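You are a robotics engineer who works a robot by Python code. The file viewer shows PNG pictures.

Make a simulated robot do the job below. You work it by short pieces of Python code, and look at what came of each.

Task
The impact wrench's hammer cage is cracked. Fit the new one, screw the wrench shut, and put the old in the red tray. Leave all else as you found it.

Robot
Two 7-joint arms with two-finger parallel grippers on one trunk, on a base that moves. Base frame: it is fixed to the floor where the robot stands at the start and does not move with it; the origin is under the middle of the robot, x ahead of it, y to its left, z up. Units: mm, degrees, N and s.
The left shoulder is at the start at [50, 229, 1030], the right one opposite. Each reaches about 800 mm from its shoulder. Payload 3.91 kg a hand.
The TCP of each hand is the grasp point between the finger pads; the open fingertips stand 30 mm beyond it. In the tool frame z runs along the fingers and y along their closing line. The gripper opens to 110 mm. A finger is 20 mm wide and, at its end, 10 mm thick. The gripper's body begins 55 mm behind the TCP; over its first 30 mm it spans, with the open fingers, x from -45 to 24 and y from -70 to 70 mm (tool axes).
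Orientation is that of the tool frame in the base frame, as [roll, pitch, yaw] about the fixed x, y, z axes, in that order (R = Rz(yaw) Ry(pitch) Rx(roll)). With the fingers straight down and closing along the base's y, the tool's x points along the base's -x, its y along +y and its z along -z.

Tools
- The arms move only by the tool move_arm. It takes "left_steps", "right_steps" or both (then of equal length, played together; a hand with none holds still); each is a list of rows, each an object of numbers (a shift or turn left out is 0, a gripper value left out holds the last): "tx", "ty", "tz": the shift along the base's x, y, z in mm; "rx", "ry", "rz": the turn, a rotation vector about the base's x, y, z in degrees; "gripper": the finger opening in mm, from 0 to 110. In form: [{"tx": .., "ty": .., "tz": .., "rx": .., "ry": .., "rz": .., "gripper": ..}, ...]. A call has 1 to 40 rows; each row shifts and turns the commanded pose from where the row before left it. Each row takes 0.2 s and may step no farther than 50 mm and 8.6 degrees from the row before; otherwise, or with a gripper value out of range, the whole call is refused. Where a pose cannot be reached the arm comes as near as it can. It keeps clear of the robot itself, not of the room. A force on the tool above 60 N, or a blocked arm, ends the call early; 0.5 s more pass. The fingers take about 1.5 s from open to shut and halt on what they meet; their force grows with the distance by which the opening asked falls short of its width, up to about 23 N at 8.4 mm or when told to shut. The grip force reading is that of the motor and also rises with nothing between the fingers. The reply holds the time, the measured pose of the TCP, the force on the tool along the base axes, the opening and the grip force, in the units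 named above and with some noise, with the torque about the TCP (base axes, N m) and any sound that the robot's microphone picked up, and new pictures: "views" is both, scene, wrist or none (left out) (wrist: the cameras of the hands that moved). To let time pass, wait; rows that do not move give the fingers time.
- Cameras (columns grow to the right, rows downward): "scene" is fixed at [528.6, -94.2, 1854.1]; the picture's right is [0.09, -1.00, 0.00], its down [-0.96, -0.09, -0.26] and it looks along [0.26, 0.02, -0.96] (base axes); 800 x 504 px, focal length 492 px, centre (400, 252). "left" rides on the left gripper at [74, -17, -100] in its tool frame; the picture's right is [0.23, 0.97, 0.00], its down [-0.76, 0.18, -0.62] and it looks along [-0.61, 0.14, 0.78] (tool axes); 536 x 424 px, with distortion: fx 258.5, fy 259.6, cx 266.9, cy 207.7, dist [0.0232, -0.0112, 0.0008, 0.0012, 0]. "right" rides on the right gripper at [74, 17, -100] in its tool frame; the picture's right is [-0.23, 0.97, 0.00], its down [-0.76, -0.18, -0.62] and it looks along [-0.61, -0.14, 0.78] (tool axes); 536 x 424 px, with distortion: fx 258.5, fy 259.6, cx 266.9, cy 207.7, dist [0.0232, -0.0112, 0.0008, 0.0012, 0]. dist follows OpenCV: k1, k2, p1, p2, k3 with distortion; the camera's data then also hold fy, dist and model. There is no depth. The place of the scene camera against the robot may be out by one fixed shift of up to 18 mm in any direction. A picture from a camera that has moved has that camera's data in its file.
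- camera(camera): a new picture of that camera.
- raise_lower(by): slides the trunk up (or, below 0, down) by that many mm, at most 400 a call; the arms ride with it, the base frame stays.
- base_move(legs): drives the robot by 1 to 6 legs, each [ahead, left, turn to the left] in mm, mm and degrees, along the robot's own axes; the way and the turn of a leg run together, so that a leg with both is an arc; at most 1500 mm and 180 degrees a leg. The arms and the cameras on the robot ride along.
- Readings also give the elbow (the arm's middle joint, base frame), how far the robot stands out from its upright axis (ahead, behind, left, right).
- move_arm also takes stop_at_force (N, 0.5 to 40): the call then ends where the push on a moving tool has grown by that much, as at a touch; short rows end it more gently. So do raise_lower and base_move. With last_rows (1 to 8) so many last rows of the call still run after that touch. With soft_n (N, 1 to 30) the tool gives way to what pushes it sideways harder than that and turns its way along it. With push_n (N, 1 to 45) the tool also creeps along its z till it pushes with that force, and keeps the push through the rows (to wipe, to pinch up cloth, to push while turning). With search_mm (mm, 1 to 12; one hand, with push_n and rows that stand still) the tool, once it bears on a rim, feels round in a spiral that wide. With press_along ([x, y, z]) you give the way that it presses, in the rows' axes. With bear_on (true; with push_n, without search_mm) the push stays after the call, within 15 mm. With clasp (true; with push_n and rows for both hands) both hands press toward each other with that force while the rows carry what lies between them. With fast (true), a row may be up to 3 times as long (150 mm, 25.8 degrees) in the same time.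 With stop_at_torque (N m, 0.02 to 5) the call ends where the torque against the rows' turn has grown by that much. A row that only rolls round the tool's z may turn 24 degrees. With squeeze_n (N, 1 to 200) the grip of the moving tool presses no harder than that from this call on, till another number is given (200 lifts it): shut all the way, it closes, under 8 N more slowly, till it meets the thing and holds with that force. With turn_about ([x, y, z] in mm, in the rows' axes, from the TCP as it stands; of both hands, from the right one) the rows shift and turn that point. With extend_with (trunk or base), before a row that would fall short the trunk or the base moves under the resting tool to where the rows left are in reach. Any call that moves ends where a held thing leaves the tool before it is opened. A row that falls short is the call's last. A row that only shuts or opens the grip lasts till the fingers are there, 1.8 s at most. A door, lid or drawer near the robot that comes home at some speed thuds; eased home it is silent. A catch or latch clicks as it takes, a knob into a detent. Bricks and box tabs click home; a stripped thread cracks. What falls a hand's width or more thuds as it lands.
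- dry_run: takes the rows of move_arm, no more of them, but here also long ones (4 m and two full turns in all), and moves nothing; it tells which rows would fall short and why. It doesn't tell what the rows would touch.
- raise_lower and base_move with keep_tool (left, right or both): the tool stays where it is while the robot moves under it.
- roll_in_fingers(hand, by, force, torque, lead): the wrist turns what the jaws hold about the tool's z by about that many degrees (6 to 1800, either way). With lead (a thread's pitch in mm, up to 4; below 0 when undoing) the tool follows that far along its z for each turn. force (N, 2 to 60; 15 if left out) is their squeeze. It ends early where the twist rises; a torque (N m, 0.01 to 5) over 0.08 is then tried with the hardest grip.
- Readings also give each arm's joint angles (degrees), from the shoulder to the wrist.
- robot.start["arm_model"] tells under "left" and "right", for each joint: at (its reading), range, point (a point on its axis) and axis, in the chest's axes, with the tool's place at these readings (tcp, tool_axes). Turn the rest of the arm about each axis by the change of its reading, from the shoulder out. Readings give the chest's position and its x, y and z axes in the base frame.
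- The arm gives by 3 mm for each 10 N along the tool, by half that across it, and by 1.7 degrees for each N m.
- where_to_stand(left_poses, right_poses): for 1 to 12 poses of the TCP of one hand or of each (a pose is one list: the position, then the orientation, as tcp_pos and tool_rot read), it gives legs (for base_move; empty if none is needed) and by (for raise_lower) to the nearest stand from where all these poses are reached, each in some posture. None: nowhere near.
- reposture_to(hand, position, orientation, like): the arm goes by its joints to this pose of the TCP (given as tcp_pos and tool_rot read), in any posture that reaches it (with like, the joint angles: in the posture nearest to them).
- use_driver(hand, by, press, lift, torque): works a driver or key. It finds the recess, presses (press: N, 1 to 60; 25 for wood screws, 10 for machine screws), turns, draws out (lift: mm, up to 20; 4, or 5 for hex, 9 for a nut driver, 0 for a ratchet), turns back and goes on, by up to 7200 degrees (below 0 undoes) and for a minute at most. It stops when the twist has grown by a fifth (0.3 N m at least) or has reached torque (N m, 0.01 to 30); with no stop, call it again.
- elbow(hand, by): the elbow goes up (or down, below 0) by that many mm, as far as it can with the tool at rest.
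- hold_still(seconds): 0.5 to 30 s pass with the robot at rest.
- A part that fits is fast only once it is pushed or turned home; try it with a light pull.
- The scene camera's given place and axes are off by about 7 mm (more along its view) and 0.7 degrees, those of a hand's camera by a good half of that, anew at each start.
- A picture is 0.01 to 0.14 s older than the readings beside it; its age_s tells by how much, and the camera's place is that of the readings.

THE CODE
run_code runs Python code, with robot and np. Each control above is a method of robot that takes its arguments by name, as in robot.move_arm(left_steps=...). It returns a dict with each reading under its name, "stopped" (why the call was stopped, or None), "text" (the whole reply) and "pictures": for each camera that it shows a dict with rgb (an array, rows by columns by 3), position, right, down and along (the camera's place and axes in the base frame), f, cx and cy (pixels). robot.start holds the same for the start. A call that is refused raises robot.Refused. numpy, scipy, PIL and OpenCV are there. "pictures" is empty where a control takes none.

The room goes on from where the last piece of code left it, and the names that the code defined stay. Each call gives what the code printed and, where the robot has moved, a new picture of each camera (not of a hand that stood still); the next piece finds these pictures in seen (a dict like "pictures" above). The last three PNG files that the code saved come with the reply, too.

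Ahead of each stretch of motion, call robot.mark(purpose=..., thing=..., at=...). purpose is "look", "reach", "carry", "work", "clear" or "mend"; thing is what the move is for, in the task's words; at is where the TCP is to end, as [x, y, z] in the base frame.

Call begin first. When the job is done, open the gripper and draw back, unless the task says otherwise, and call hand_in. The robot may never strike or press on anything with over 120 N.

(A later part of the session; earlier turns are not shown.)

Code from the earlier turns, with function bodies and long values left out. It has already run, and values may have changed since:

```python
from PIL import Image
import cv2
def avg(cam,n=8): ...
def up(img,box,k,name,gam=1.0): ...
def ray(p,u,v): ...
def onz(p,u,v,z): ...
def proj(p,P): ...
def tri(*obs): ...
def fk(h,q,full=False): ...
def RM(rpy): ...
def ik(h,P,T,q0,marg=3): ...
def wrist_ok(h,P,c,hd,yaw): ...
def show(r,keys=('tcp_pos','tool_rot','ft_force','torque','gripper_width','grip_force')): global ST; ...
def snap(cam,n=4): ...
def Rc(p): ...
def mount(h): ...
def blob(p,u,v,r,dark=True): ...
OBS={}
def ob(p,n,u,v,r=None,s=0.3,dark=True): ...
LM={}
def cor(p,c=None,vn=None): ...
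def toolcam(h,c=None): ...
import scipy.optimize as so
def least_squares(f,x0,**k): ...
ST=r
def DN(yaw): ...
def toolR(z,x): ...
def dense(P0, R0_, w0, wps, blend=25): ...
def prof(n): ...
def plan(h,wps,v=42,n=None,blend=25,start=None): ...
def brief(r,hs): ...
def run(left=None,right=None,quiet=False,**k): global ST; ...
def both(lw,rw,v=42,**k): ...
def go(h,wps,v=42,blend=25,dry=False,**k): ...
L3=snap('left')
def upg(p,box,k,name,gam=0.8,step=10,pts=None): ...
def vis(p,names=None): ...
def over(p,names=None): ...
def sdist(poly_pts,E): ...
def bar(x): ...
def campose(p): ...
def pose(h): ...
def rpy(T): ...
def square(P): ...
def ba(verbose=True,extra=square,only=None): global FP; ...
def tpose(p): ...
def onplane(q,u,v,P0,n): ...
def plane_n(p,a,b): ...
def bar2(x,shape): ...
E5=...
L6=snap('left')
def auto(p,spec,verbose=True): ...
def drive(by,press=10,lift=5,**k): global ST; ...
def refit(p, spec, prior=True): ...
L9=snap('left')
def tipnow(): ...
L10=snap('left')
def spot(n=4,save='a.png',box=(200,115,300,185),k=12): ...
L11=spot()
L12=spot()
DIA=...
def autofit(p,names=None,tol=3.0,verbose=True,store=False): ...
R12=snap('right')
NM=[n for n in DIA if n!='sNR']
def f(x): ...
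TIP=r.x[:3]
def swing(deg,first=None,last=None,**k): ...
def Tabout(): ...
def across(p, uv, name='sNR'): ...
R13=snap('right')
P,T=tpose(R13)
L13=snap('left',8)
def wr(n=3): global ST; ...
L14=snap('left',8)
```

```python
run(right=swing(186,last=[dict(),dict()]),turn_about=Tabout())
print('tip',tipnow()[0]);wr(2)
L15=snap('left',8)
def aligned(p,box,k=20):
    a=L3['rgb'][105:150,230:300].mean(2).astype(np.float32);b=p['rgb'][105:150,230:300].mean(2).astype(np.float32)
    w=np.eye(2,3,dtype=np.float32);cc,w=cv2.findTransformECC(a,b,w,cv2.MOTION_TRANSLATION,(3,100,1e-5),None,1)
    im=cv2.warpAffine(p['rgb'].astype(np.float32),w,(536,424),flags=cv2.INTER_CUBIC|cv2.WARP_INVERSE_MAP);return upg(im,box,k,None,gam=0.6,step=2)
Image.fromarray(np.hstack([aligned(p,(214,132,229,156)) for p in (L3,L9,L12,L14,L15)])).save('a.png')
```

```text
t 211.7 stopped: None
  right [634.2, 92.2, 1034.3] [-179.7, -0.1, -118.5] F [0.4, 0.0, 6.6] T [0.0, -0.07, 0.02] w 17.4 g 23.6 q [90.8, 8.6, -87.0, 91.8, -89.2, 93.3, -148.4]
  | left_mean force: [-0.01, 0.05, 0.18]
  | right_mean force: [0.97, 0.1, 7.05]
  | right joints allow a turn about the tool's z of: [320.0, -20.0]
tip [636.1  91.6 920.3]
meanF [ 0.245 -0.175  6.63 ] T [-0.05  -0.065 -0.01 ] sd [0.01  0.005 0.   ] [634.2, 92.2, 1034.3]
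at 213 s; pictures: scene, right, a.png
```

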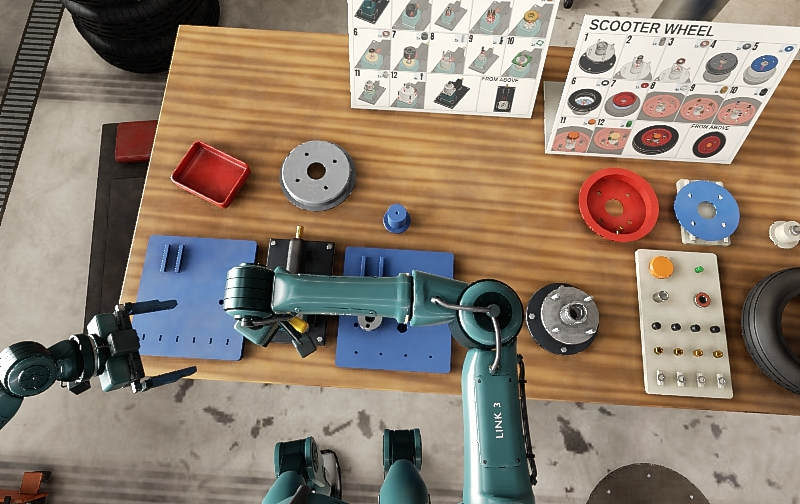

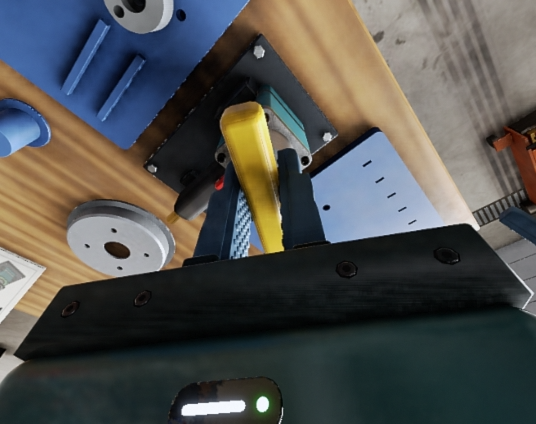

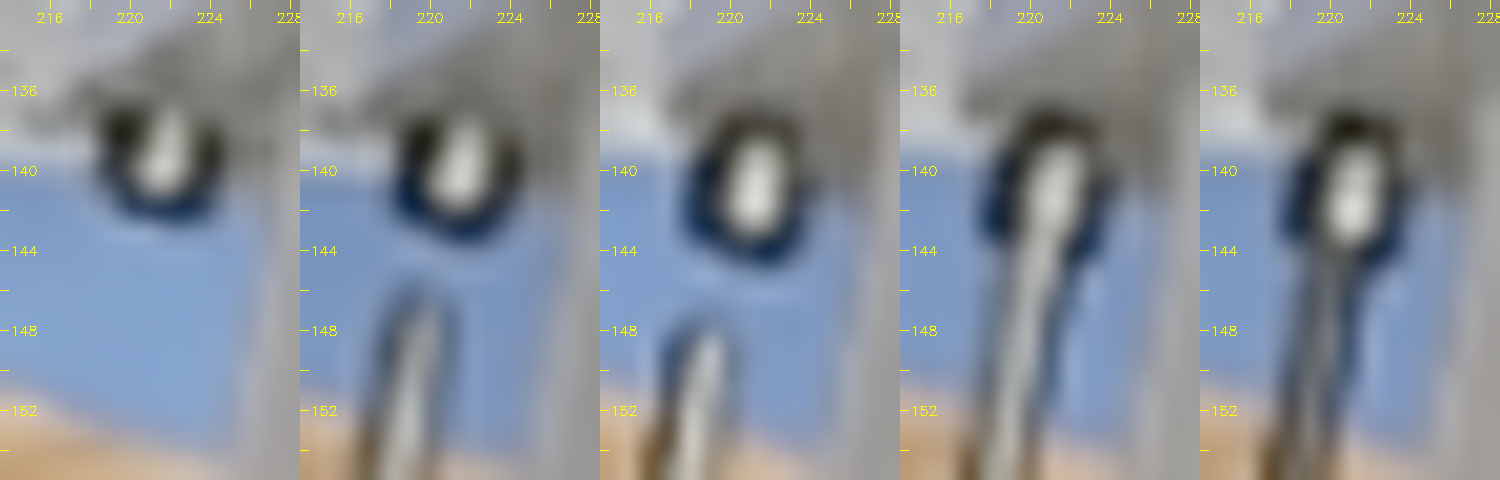

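```python
def align(p):
    a=L3['rgb'][60:150,230:300].mean(2).astype(np.float32);b=p['rgb'][60:150,230:300].mean(2).astype(np.float32)
    a=L3['rgb'][95:122,215:295].mean(2).astype(np.float32);b=p['rgb'][95:122,215:295].mean(2).astype(np.float32)
    a=L3['rgb'][40:122,215:305].mean(2).astype(np.float32);b=p['rgb'][40:122,215:305].mean(2).astype(np.float32)
    w=np.eye(2,3,dtype=np.float32);cc,w=cv2.findTransformECC(a,b,w,cv2.MOTION_TRANSLATION,(3,100,1e-5),None,1)
    return cv2.warpAffine(p['rgb'].astype(np.float32),w,(536,424),flags=cv2.INTER_CUBIC|cv2.WARP_INVERSE_MAP),w[:,2]
for p in (L3,L6,L9,L10,L11,L12,L13,L14,L15):
    im,w=align(p);g=im.mean(2)
    def edge(col,y0,y1):
        c=g[y0:y1,col];lo=c.min();i=c.argmin();hi=c[-1];t=(lo+hi)/2
        for j in range(i,len(c)-1):
            if c[j]<=t<c[j+1]: return y0+j+(t-c[j])/(c[j+1]-c[j])
        return np.nan
    hl=g[135:148,221:223].mean(1)
    print(p['id'],w.round(2).tolist(),'edge',round(edge(223,139,148),2),round(edge(218,139,146),2),'NL',round(edge(244,128,134),2),hl.round(0))
```

```text
7 [-0.0, -0.0] edge 142.8 141.49 NL 131.47 [ 72.  70.  70.  94. 119. 141.  76.  31. 103. 129. 127. 127. 128.]
13 [0.029999999329447746, -0.25] edge 142.69 141.74 NL 131.51 [ 73.  69.  73.  97. 122. 147.  90.  30.  92. 122. 120. 119. 121.]
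20 [0.38999998569488525, -0.5600000023841858] edge 143.56 142.45 NL 131.6 [ 71.  63.  59.  83. 120. 149. 133.  48.  24.  85. 118. 108.  96.]
22 [1.0800000429153442, -1.649999976158142] edge 143.39 142.14 NL 131.95 [ 75.  68.  64.  84. 114. 135. 136.  73.  23.  67.  97.  82.  80.]
24 [1.4199999570846558, -1.7699999809265137] edge 143.65 142.59 NL 131.93 [ 84.  76.  66.  71.  99. 117. 122.  87.  64.  76.  79.  74.  71.]
25 [1.1200000047683716, -1.8799999952316284] edge 144.63 144.09 NL 131.83 [ 89.  81.  63.  28.  75. 132. 146. 151.  85.  25.  57. 125. 119.]
28 [1.1799999475479126, -1.649999976158142] edge 144.75 143.87 NL 131.93 [ 82.  78.  56.  28.  71. 135. 146. 150. 110.  57.  68.  88.  87.]
29 [1.3799999952316284, -1.7400000095367432] edge 144.99 144.07 NL 131.93 [ 85.  79.  56.  20.  50. 121. 134. 137. 108.  71.  71.  79.  70.]
30 [1.350000023841858, -1.7699999809265137] edge 145.09 144.13 NL 131.89 [ 83.  78.  58.  19.  36. 109. 125. 137. 125.  39.  29.  61.  72.]
at 213 s; pictures: none, as the robot has not moved
```

```python
TIP=np.array([-0.5,-0.4,114.35])
def j7(h='right'): return ST[h+'_joint angles'][6]
def headrow(p,name):
    # height of the screw head's highlight in the left picture, as mm above its tight place
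    im,w=align(p);g=im.mean(2);g0=L3['rgb'].mean(2)
    return im
def stroke(sgn=1,lift=4.0,dz=0.73,d=(0,0),lim=163,F=7,quiet=True):
    # sgn +1 undoes; swing back clear of the head, set down, turn
    back=-(lim-j7()) if sgn>0 else (lim+j7())
    rows=[dict(tz=lift,tx=float(d[0]),ty=float(d[1]))]+swing(back)+[dict(tz=-lift+dz)]+swing(sgn*2*lim)+[dict()]
    r=run(right=rows,turn_about=Tabout(),quiet=True)
    print('t',r['clock'],r['stopped'],'z',r['right_tcp_pos'],'F',r['right_ft_force'],'T',r['right_torque'],'j7',j7(),[l for l in r['text'].split('\n') if 'sound' in l or 'heard' in l])
    return r
pics=[L15]
stroke(d=(0.35,-0.18),dz=0.3);pics.append(snap('left'))
for i in range(2):
    stroke(dz=0.73+np.clip(0.15*(ST['right_ft_force'][2]-7),-.6,.6));pics.append(snap('left'))
Image.fromarray(np.hstack([upg(align(p)[0],(212,132,229,160),18,None,gam=0.6,step=2) for p in pics])).save('a.png')
```

```text
t 219.4 None z [632.9, 90.9, 1033.1] F [0.4, -0.1, 6.1] T [0.0, -0.09, 0.0] j7 -162.7 []
t 225.8 None z [633.5, 91.5, 1032.1] F [0.8, -1.1, 2.6] T [-0.01, -0.05, -0.61] j7 -162.0 []
t 232.3 None z [634.0, 90.7, 1033.4] F [1.1, -1.2, 3.8] T [-0.02, -0.09, 0.02] j7 -164.3 []
at 232 s; pictures: scene, right, a.png
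```

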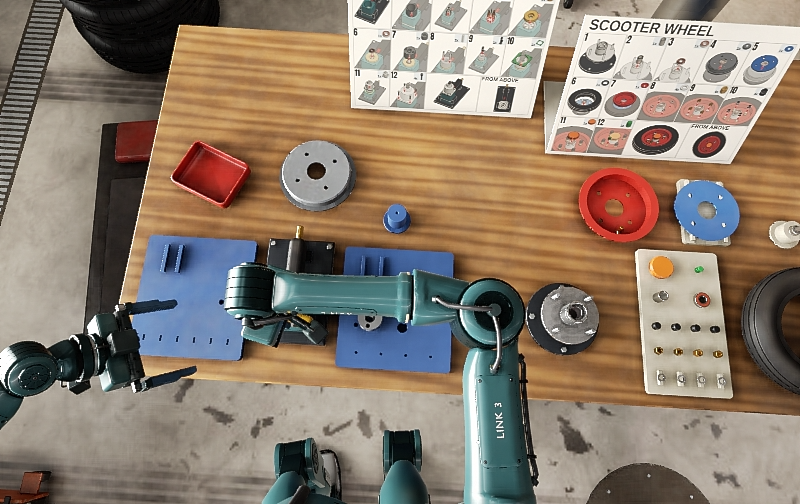

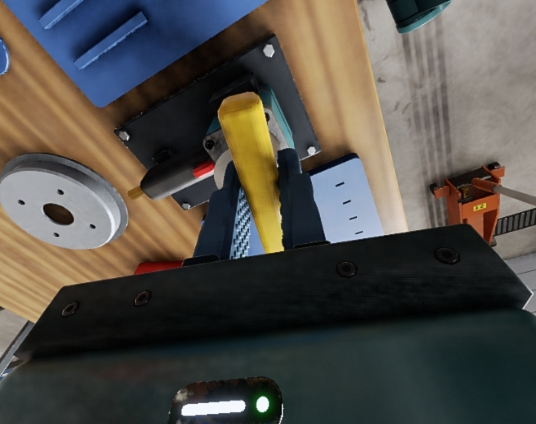

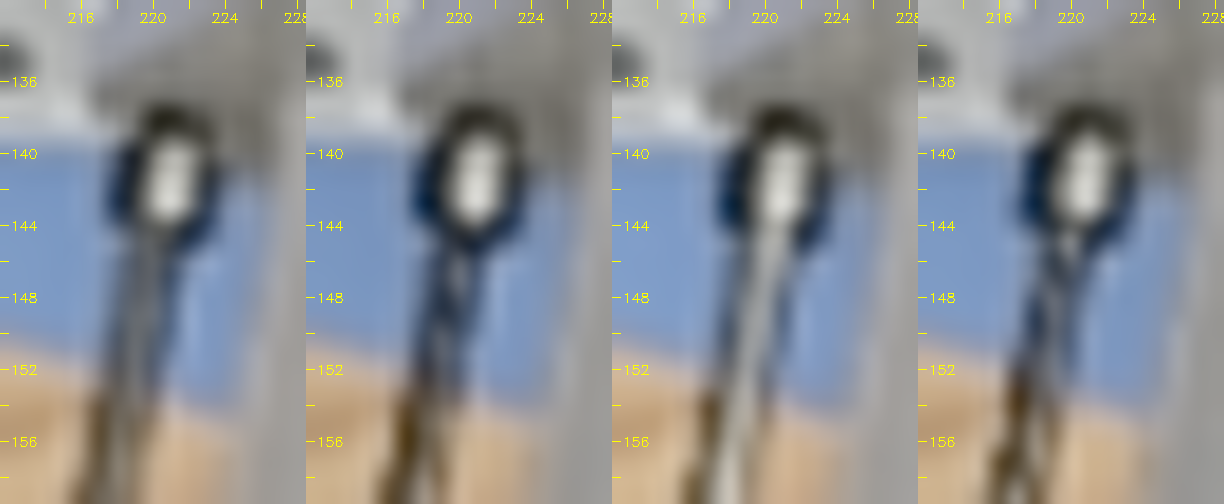

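```python
R16=snap('right',6);L16=snap('left',8)
wr(2)
a=upg(R12,(205,80,300,260),6,None);b=upg(R16,(205,80,300,260),6,None);Image.fromarray(np.hstack([a,b])).save('a.png')
Image.fromarray(np.hstack([upg(p,(170,120,260,250),7,None,gam=0.7) for p in (L15,L16)])).save('b.png')
Image.fromarray(np.hstack([upg(p,(170,120,260,250),5,None,gam=0.7) for p in pics[1:]])).save('c.png')
```

```text
meanF [ 0.53 -0.33  4.08] T [-0.06 -0.05  0.03] sd [0.   0.02 0.  ] [634.1, 90.7, 1033.4]
at 233 s; pictures: scene, a.png, b.png, c.png
```

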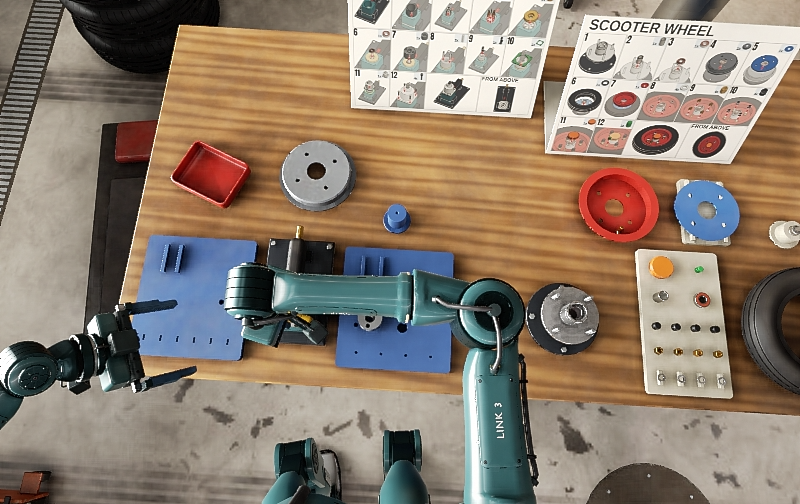

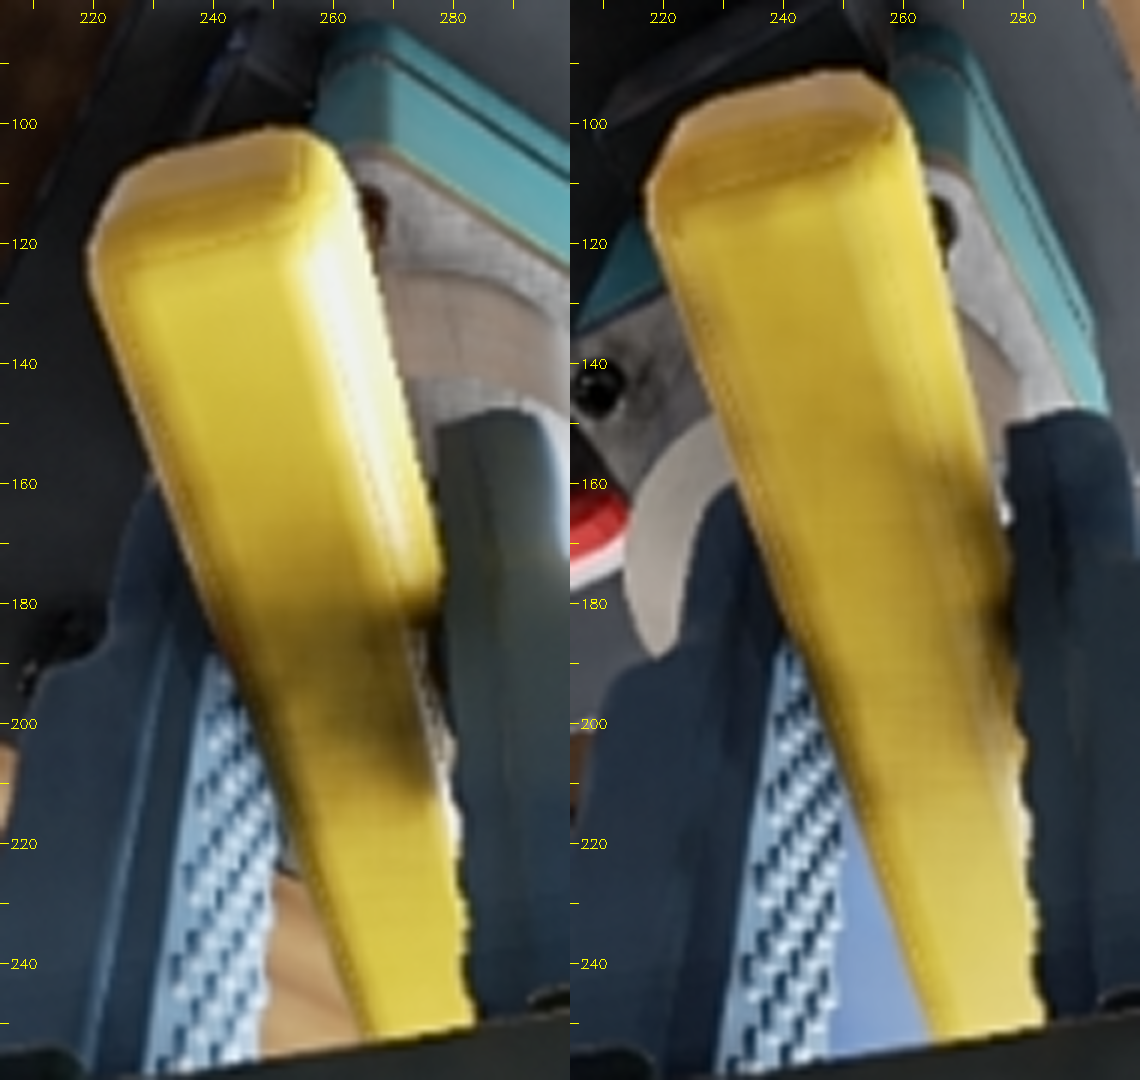

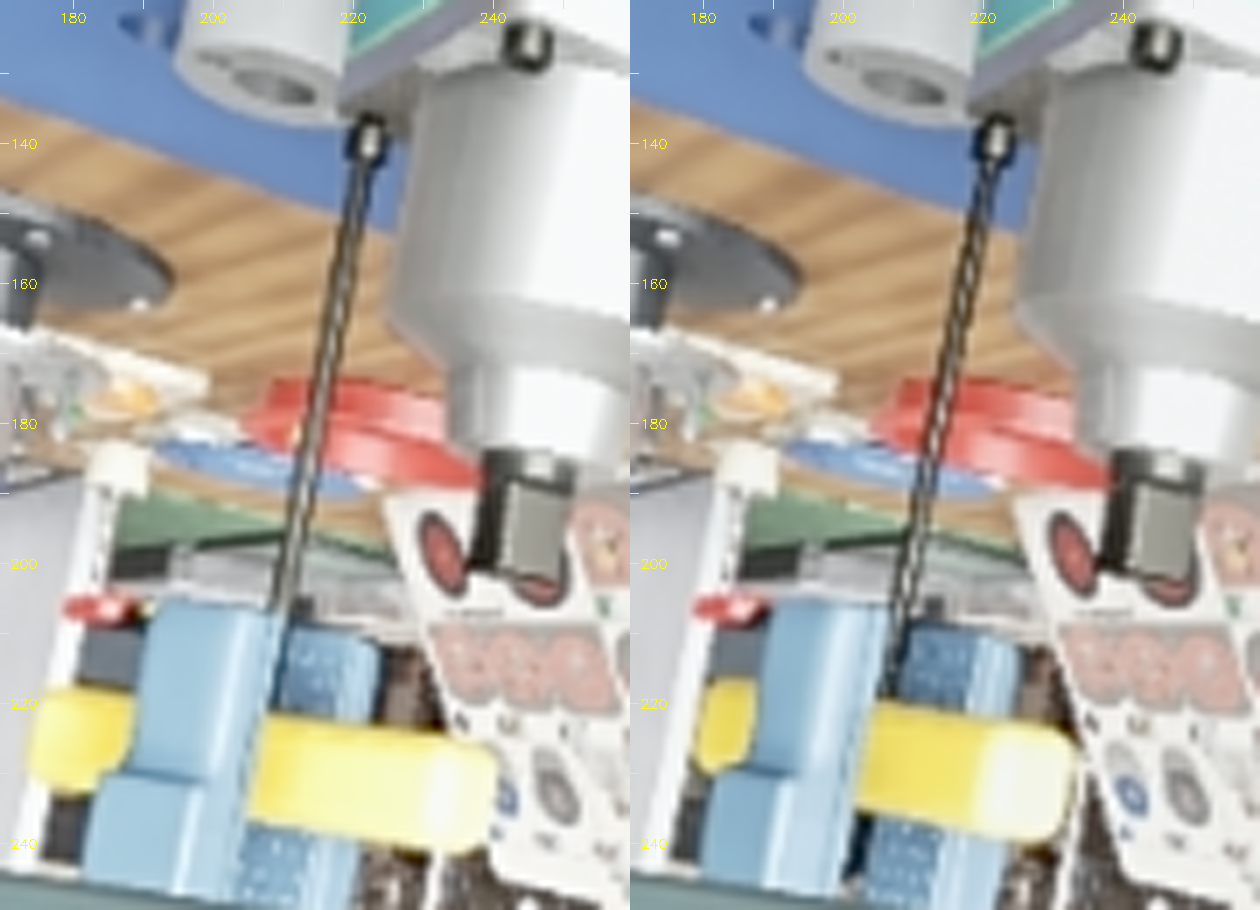

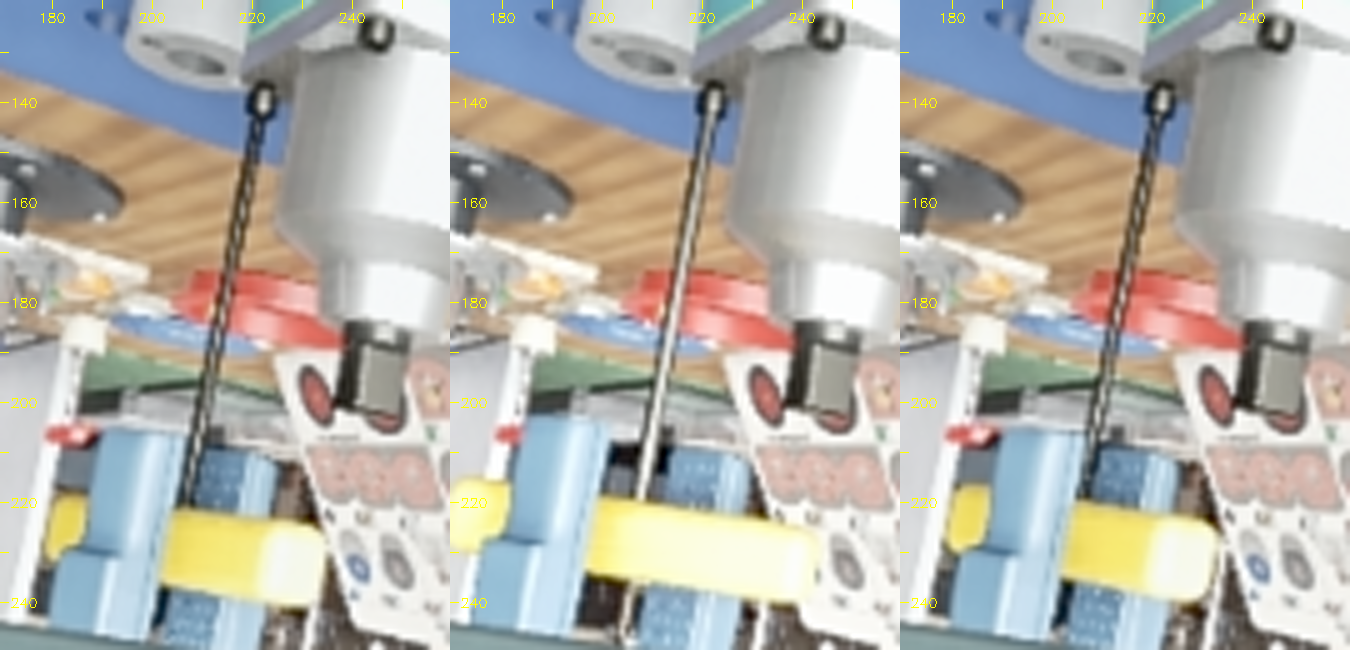

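```python
autofit(R16,NM,store=True)
ob(R16,'B1',*vis(R16)['B1'],6,.6,False);ob(R16,'B2',*vis(R16)['B2'],7,.6,False);ob(R16,'B4',*vis(R16)['B4'],6,.6,False)
refit(R16,dict(B1=OBS[(R16['id'],'B1')][:2],B2=OBS[(R16['id'],'B2')][:2],B4=OBS[(R16['id'],'B4')][:2],SL1=6,SL2=6,SL3=5,SL4=5,sFR=7))
P,T=tpose(R16);print(P,rpy(T),pose('right')[0])
free=np.r_[LM['sNR'][:2]-0.0*np.array([0.5,-0.45]),920.3];print('tip in tool',T.T@(free-P))
E6=np.array([[217,112],[218.5,106],[223,98.5],[229,95],[240,92.3],[249,90.8],[254,91.5],[259.5,96],[262.3,104],[268,134],[274,160],[219,121],[226,143],[234.5,169],[243,193],[250.5,214],[257,233],[263.5,251]])
for E in (E5,E6):
    f=lambda x:np.r_[sdist(proj(toolcam('right'),bar2(x,(86,18,18,6))),E)/.4,x[1]/.3,x[5]/.3,x[3]/1.5]
    r=so.least_squares(f,[-1.5,0,5,0,0,0]);print(r.x.round(2).tolist(),np.sqrt(np.diag(np.linalg.inv(r.jac.T@r.jac))).round(2).tolist())
```

```text
autofit 34 ['SL1', 'SL2', 'SL3'] [-0.23 -0.06 -0.04 -0.02  0.05  0.03] max res 0.05
refit 8 [-0.37 -0.14 -0.02 -0.03  0.08 -0.04] res 0.9
[ 634.5   91.4 1033.8] [-180.     0.  -102.6] [ 634.6   91.1 1033.6]
tip in tool [  0.   -0.4 113.5]
[-0.38, -0.46, 6.83, 0.05, -0.88, -0.04] [0.2, 0.18, 0.81, 1.31, 1.14, 0.25]
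[3.24, -0.62, 7.65, -0.71, 0.18, 0.44] [0.18, 0.16, 0.69, 1.27, 0.82, 0.22]
at 233 s; pictures: none, as the robot has not moved
```

```python
TIP=np.array([1.0,-0.4,114.3])
def key_to(name,yaw_by,ztip,via=True,up=6):
    # lift, go round the nose on an arc while the wrist swings, and end with the tip over the screw
    P,T=pose('right');tip=P+T@TIP;c=np.mean([LM[n][:2] for n in('sNL','sNR','sFL','sFR')],0)
    a0=np.arctan2(*(tip[:2]-c)[::-1]);a1=np.arctan2(*(LM[name][:2]-c)[::-1]);da=(a1-a0+np.pi)%(2*np.pi)-np.pi
    r0=np.linalg.norm(tip[:2]-c);r1=np.linalg.norm(LM[name][:2]-c)
    n=max(6,int(np.ceil(abs(yaw_by)/23.5)))
    lean=np.degrees(np.cross(T[:,2],[0,0,-1]))
    zt=max(tip[2]+up,ztip)
    rows=[dict(tz=float(zt-tip[2]),rx=float(lean[0]),ry=float(lean[1]))];prev=tip[:2]
    for s in prof(n)[1:]:
        r=r0+(r1-r0)*s+7*np.sin(np.pi*s);p=c+r*np.array([np.cos(a0+da*s),np.sin(a0+da*s)])
        rows.append(dict(tx=float(p[0]-prev[0]),ty=float(p[1]-prev[1]),rz=yaw_by/n));prev=p
    if zt>ztip: rows.append(dict(tz=float(ztip-zt)))
    return run(right=rows,turn_about=(T@TIP).tolist(),fast=True)
robot.mark(purpose='carry',thing='hex key to the near left screw',at=[634,147,1042])
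key_to('sNL',-232,928)
R17=snap('right');autofit(R17,[n for n in DIA if n not in('sNR','sNL')],store=True);P,T=tpose(R17);print('tip',P+T@TIP,rpy(T))
L17=snap('left',8);im,w=align(L17);upg(im,(225,115,265,175),16,'a.png',gam=0.6,step=2,pts=proj(cor(L3),[P+T@TIP,LM['sNL']]))
```

```text
t 236.0 stopped: None
  right [632.3, 147.6, 1041.2] [179.8, 0.1, 25.8] F [-0.2, 0.9, -0.8] T [-0.01, 0.0, -0.03] w 17.4 g 23.0 q [95.5, -1.8, -92.0, 79.7, -84.1, 89.1, 65.5]
  | right joints allow a turn about the tool's z of: [110.0, -230.0]
autofit 36 ['H1', 'H2', 'H3', 'H4', 'P1', 'CA', 'CB', 'SL1', 'SL2', 'SL3', 'SL4', 'SL5'] [ 0.58 -1.05  1.24  0.   -0.09 -0.02] max res 0.31
tip [632.6 147.4 926.6] [179.8   0.2  25.7]
at 236 s; pictures: scene, right, a.png
```

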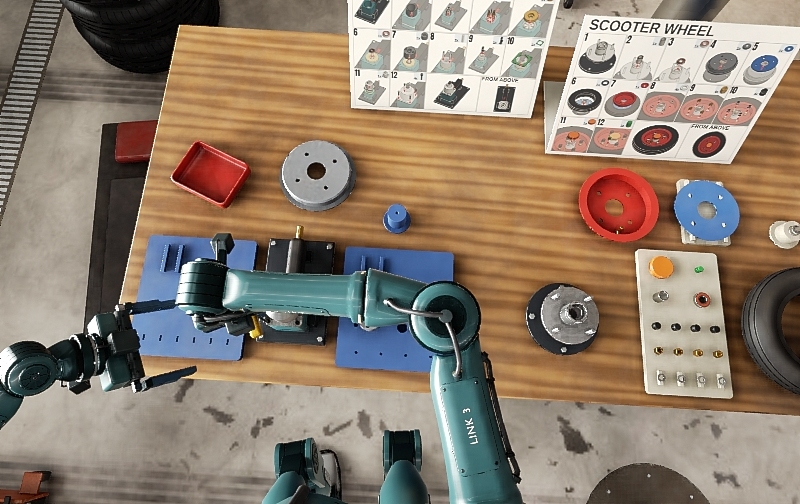

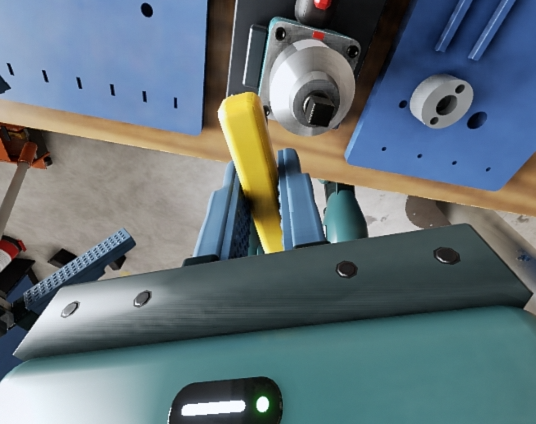

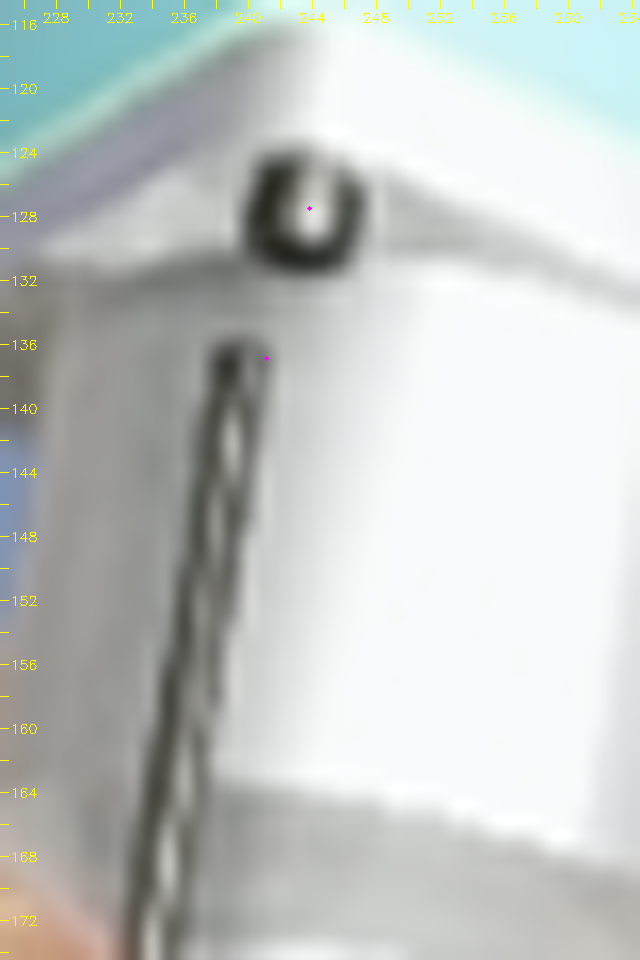

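```python
TIP=np.array([-0.6,-0.4,115.5])
robot.mark(purpose='work',thing='near left screw',at=[634,147,1032])
rows=[dict(tx=0.7,ty=0.15,tz=-0.75,rz=-20)]*4
run(right=rows,turn_about=Tabout(),fast=True)
R18=snap('right');autofit(R18,[n for n in DIA if n not in('sNR','sNL')]);P,T=tpose(R18);print('tip',P+T@TIP,rpy(T),LM['sNL'])
L18=snap('left',8);im,w=align(L18);upg(im,(225,115,265,175),16,'a.png',gam=0.6,step=2,pts=proj(cor(L3),[P+T@TIP,LM['sNL']]))
if np.linalg.norm((P+T@TIP-LM['sNL'])[:2])<1.5:
    r=drive(-1500)
    L19=snap('left',8);im,w=align(L19);upg(im,(210,115,265,175),16,'b.png',gam=0.6,step=2)
```

```text
t 237.4 stopped: None
  right [634.2, 146.1, 1038.2] [180.0, 0.0, -54.4] F [0.2, 0.8, -0.1] T [0.01, -0.01, -0.02] w 17.4 g 23.3 q [97.1, -1.6, -94.5, 79.5, -82.0, 86.6, 145.0]
  | right joints allow a turn about the tool's z of: [30.0, -310.0]
autofit 38 ['LH'] [ 0.26 -0.03 -0.01 -0.01 -0.06 -0.03] max res 0.07
tip [634.2 147.3 921.5] [179.9   0.1 -54.6] [633.9 147.3 915.6]
t 293.4 stopped: None
  right [634.4, 146.5, 1039.4] [-179.9, 0.0, -134.9] F [0.7, -0.7, 0.3] T [-0.02, -0.01, -0.01] w 17.4 g 22.8 q [93.3, -1.7, -89.7, 79.6, -86.8, 90.9, -133.9]
  | turned: -684.0
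at 293 s; pictures: scene, right, a.png, b.png
```

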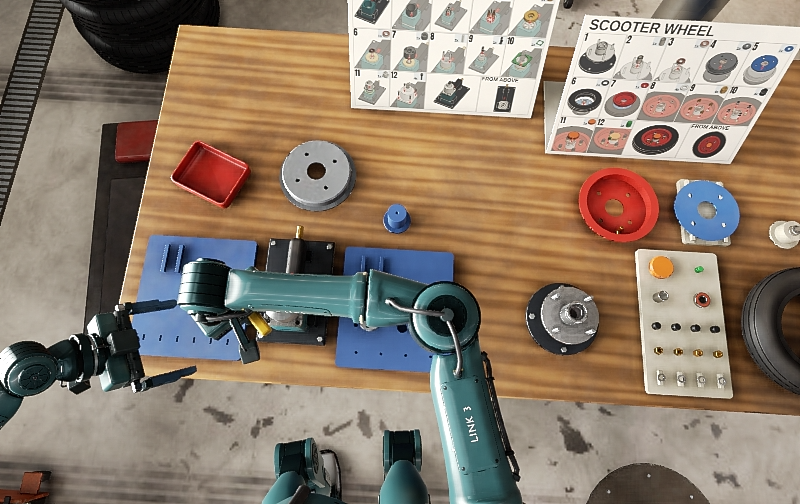

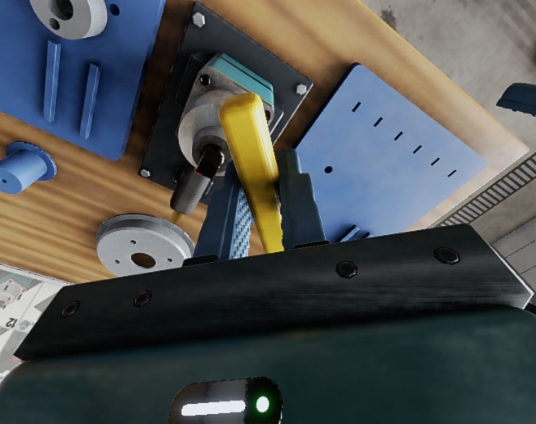

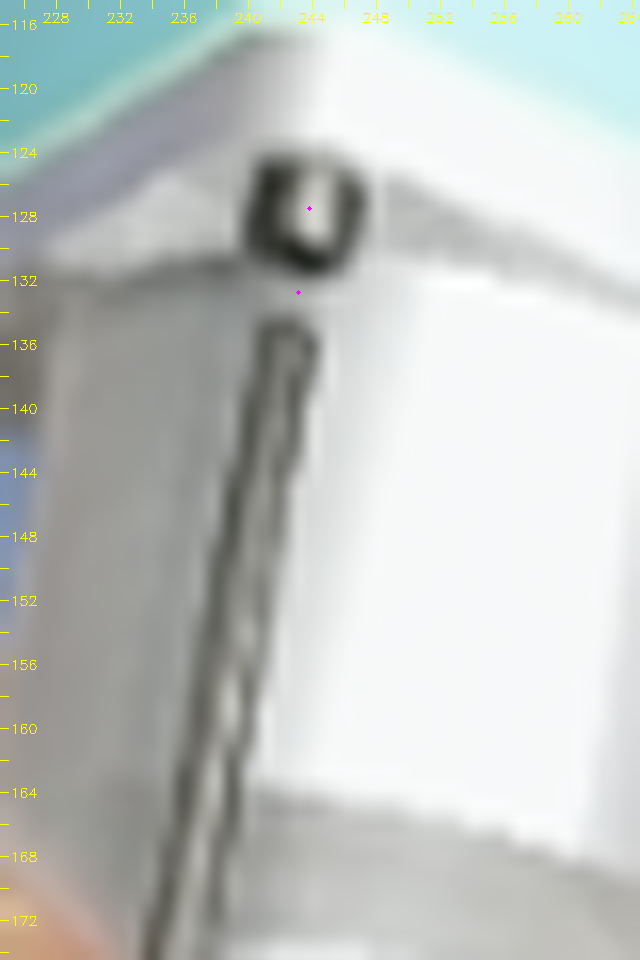

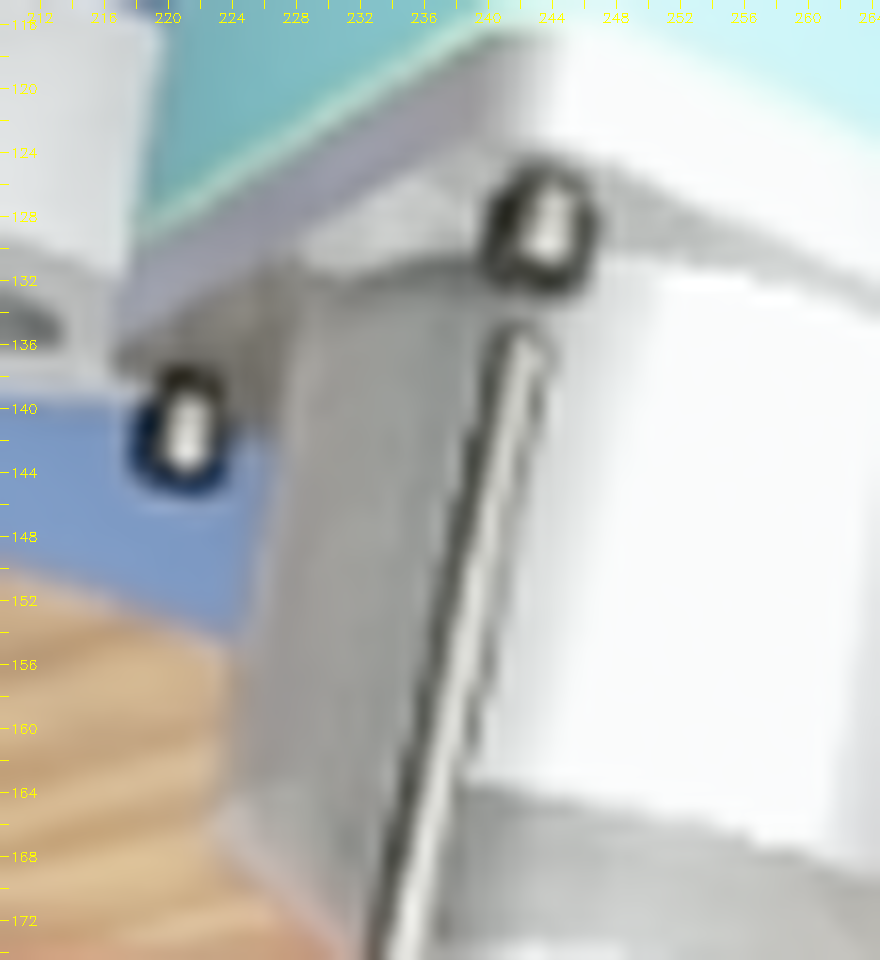

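```python
r=drive(-900)
L20=snap('left',8);im,w=align(L20);upg(im,(210,115,265,175),16,'b.png',gam=0.6,step=2)
```

```text
t 334.3 stopped: None
  right [634.3, 146.8, 1034.4] [179.9, -0.1, 137.8] F [0.5, -0.6, -1.0] T [-0.03, 0.03, -0.01] w 17.4 g 23.1 q [94.1, -1.6, -91.4, 79.7, -85.7, 89.1, -46.7]
  | turned: -899.0
at 334 s; pictures: scene, right, b.png
```

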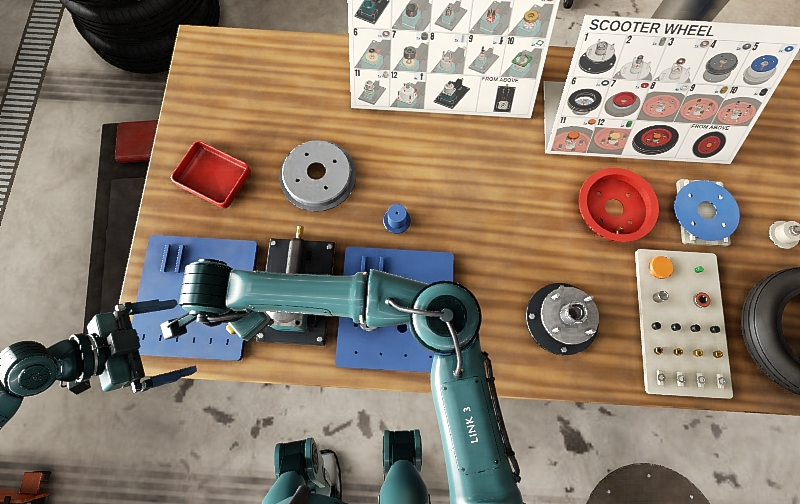

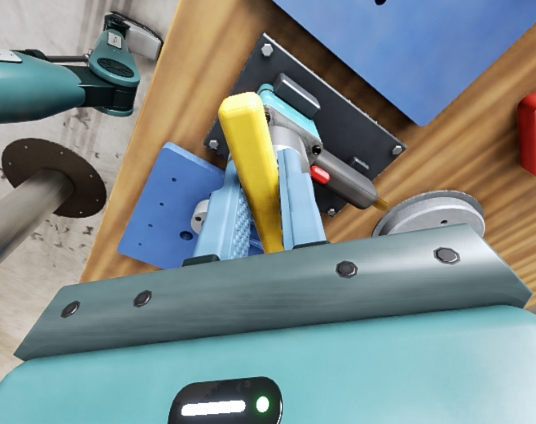

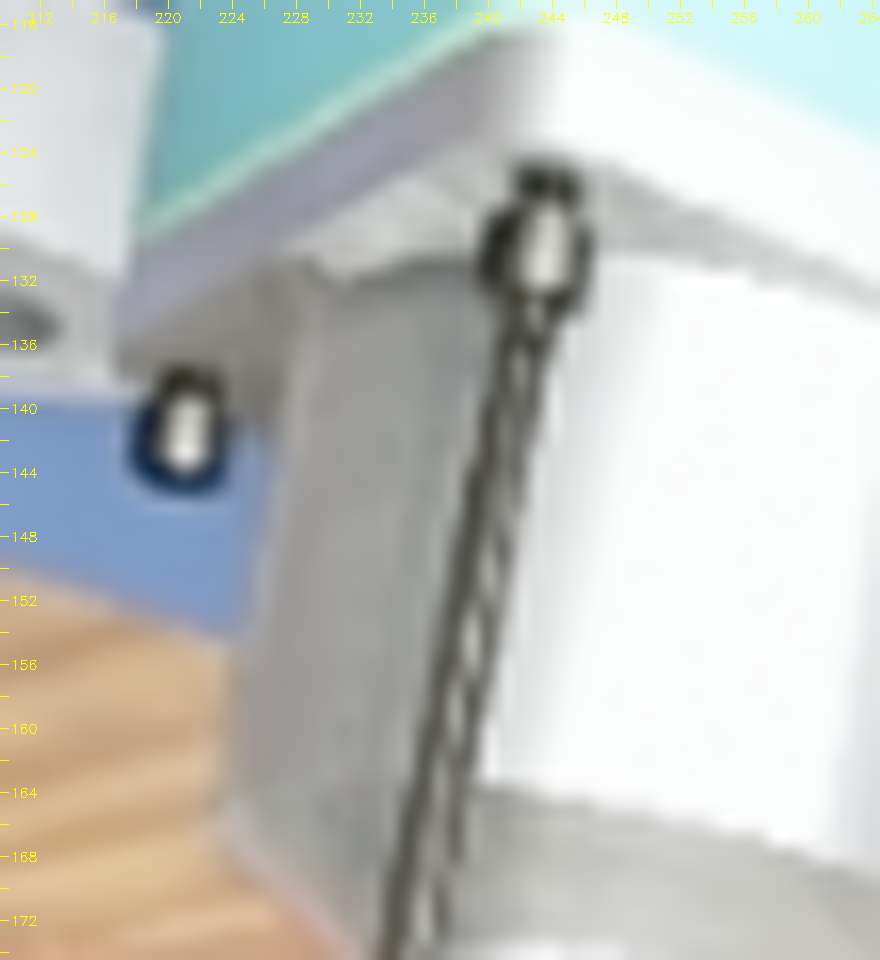

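```python
r=drive(-420)
L21=snap('left',8)
Image.fromarray(np.hstack([upg(align(p)[0],(234,120,252,146),16,None,gam=0.6,step=2) for p in (L3,L19,L20,L21)])).save('a.png')
for p in (L3,L19,L20,L21):
    g=align(p)[0].mean(2);print(g[122:138,243:245].mean(1).round(0), g[124:138,246].round(0))
```

```text
t 361.6 stopped: None
  right [633.1, 145.4, 1035.5] [179.6, -0.3, 116.3] F [0.0, 1.0, -0.9] T [-0.05, 0.01, -0.03] w 17.4 g 23.0 q [94.3, -1.2, -91.7, 80.3, -85.6, 88.5, -25.0]
  | turned: -418.0
[217. 193. 109.  75.  96. 119. 153.  64.  19.  53. 121. 147. 153. 163.
 169. 175.] [154. 112.  76.  62.  55.  58.  40.  83. 163. 183. 184. 190. 195. 199.]
[219. 210. 146.  73.  66. 116. 133. 162. 171.  64.  22.  61. 123. 126.
 122. 141.] [214. 144.  88.  77.  43.  39.  46.  55.  79. 135. 185. 189. 190. 194.]
[222. 215. 153.  65.  23.  50. 116. 143. 162. 177. 149.  52.  58.  62.
  53.  81.] [221. 151.  98.  94. 112.  66.  44.  56.  67.  90. 126. 185. 193. 195.]
[213. 206. 145.  65.  22.  48. 127. 147. 158. 165. 133.  66.  69.  81.
 102. 114.] [190. 132.  96.  92. 111.  70.  51.  81.  97. 130. 158. 185. 186. 188.]
at 362 s; pictures: scene, right, a.png
```

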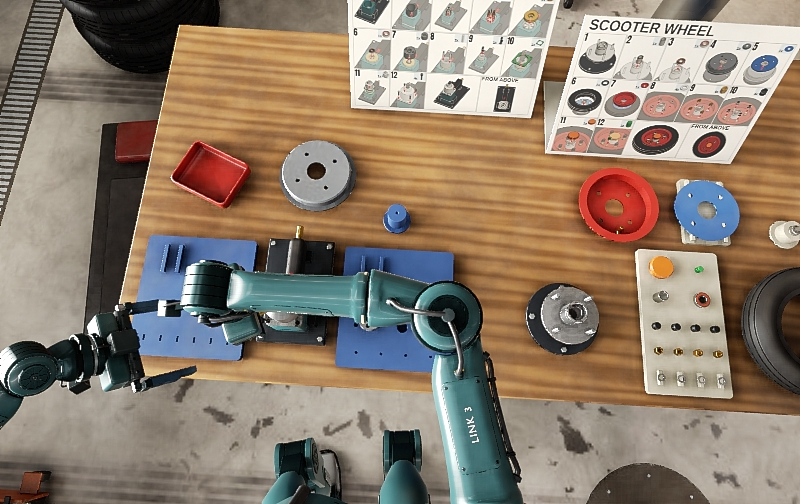

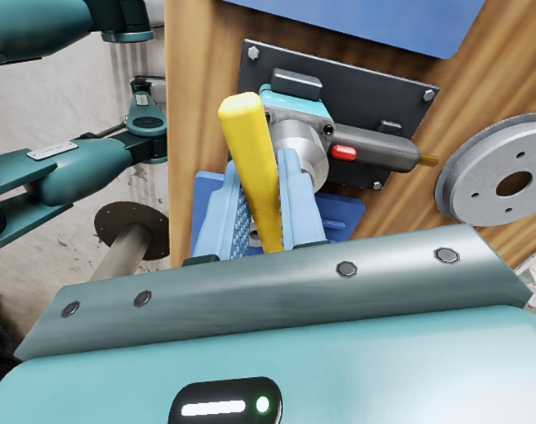

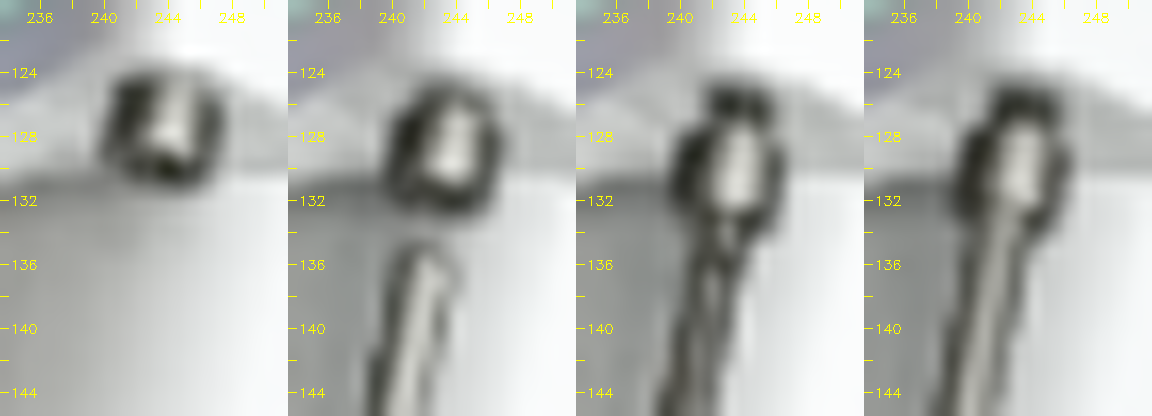

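```python
def key_to(name,j7_to,ztip=923.5,up=9):
    P,T=pose('right');tip=P+T@TIP;c=np.mean([LM[n][:2] for n in('sNL','sNR','sFL','sFR')],0)
    a0=np.arctan2(*(tip[:2]-c)[::-1]);a1=np.arctan2(*(LM[name][:2]-c)[::-1]);da=(a1-a0+np.pi)%(2*np.pi)-np.pi
    r0=np.linalg.norm(tip[:2]-c);r1=np.linalg.norm(LM[name][:2]-c)
    off=dict(sNR=92.7,sNL=91,sFL=79,sFR=79.5)  # j7 + yaw at each screw
    yaw_now=(np.interp(P[0],[634,690],[92,79])-j7());yaw_by=(off[name]-j7_to)-yaw_now
    n=max(6,int(np.ceil(abs(yaw_by)/23.5)))
    lean=np.degrees(np.cross(T[:,2],[0,0,-1]))
    zt=max(tip[2]+up,ztip)
    rows=[dict(tz=float(zt-tip[2])*.6),dict(tz=float(zt-tip[2])*.4,rx=float(lean[0]),ry=float(lean[1]))];prev=tip[:2]
    for s in prof(n)[1:]:
        r=r0+(r1-r0)*s+7*np.sin(np.pi*s);p=c+r*np.array([np.cos(a0+da*s),np.sin(a0+da*s)])
        rows.append(dict(tx=float(p[0]-prev[0]),ty=float(p[1]-prev[1]),rz=float(yaw_by/n)));prev=p
    if zt>ztip: rows.append(dict(tz=float(ztip-zt)))
    return run(right=rows,turn_about=(T@TIP).tolist(),fast=True)
def checktip(name,box=None):
    R=snap('right');autofit(R,[n for n in DIA if n[0]!='s']);P,T=tpose(R);tip=P+T@TIP;print('tip',tip,rpy(T),'screw',LM[name])
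    L=snap('left',8);u,v=proj(cor(L3),LM[name]).astype(int)
    upg(align(L)[0],box or (u-20,v-12,u+20,v+45),14,'a.png',gam=0.6,step=2,pts=proj(cor(L3),[tip,LM[name],LM[name]+[0,0,30]]))
    return tip
robot.mark(purpose='carry',thing='hex key to the far left screw',at=[690,148,1038])
key_to('sFL',150,922.5)
tip=checktip('sFL')
```

```text
t 364.4 stopped: None
  right [690.6, 147.9, 1038.0] [-179.9, 0.3, -71.4] F [-0.7, 0.8, -0.3] T [0.01, 0.02, -0.03] w 17.4 g 23.1 q [98.0, -3.7, -97.6, 66.3, -79.4, 85.6, 150.4]
  | right joints allow a turn about the tool's z of: [20.0, -320.0]
autofit 43 ['SL1', 'SL2'] [-0.34 -0.02  0.08  0.01  0.08  0.06] max res 0.24
tip [691.4 149.5 921.6] [179.9   0.3 -71.5] screw [690.  148.3 915.6]
at 364 s; pictures: scene, right, a.png
```

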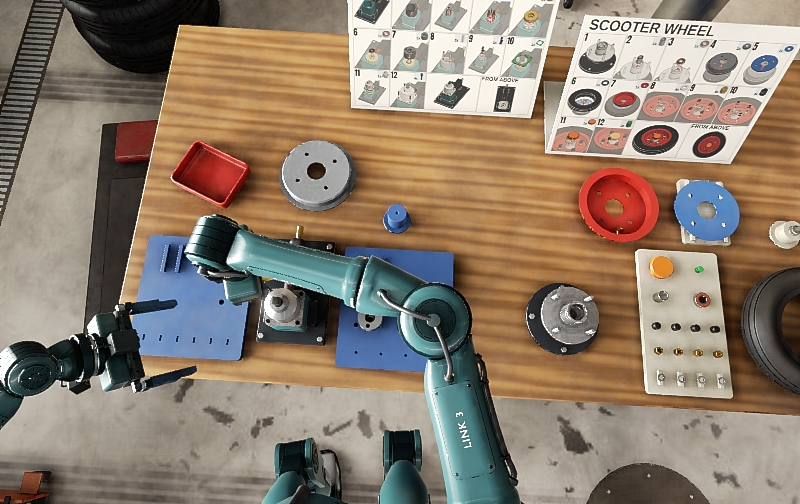

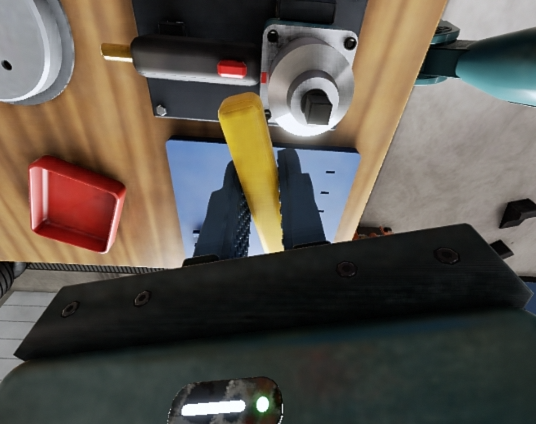

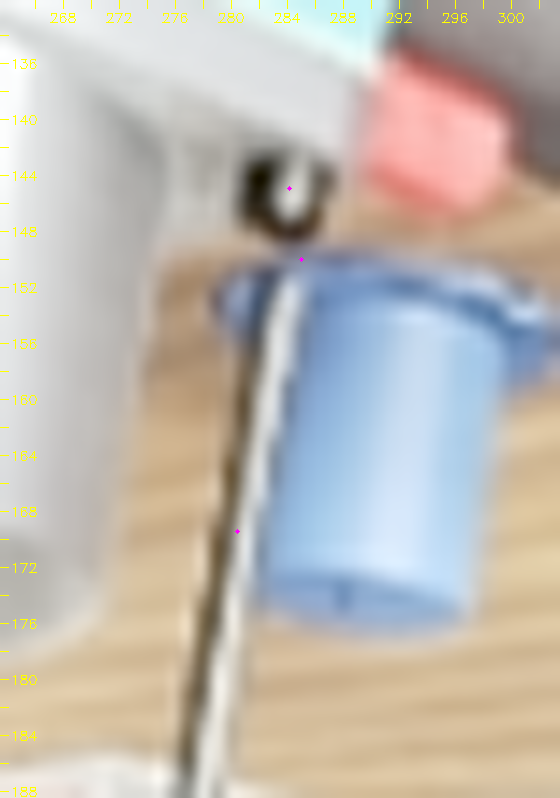

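```python
def undo(total):
    done=0
    for i in range(4):
        r=drive(-(total-done));t=-float(r.get('turned',0));done+=t
        if r['stopped'] or done>total-30: break
        P,T=pose('right');lean=np.degrees(np.cross(T[:,2],[0,0,-1]))
        if np.linalg.norm(lean)>1: run(right=[dict(rx=float(lean[0]),ry=float(lean[1]))],turn_about=Tabout())
    print('done',done);return done
robot.mark(purpose='work',thing='far left screw',at=[690,148,1033])
run(right=[dict(tx=-1.0,ty=-0.9)],quiet=True)
undo(1620)
L22=snap('left',8);upg(align(L22)[0],(210,115,300,175),14,'b.png',gam=0.6,step=2)
```

```text
t 432.8 stopped: None
  right [691.7, 146.8, 1037.8] [179.5, -0.2, -141.8] F [0.2, 0.0, -0.9] T [0.02, 0.06, 0.01] w 17.4 g 22.7 q [93.1, -3.2, -90.1, 66.3, -86.6, 90.8, -138.8]
  | turned: -929.0
t 483.4 stopped: the grip bears no more twist
  right [688.5, 146.8, 1034.0] [179.7, -0.9, 57.3] F [-0.1, 0.1, 0.0] T [0.02, -0.04, -0.38] w 18.1 g 22.8 q [94.6, -2.8, -93.4, 68.1, -84.9, 87.6, 23.2]
  | turned: -488.0
  | stopped: the grip bears no more twist
done 1417.0
at 483 s; pictures: scene, right, b.png
```

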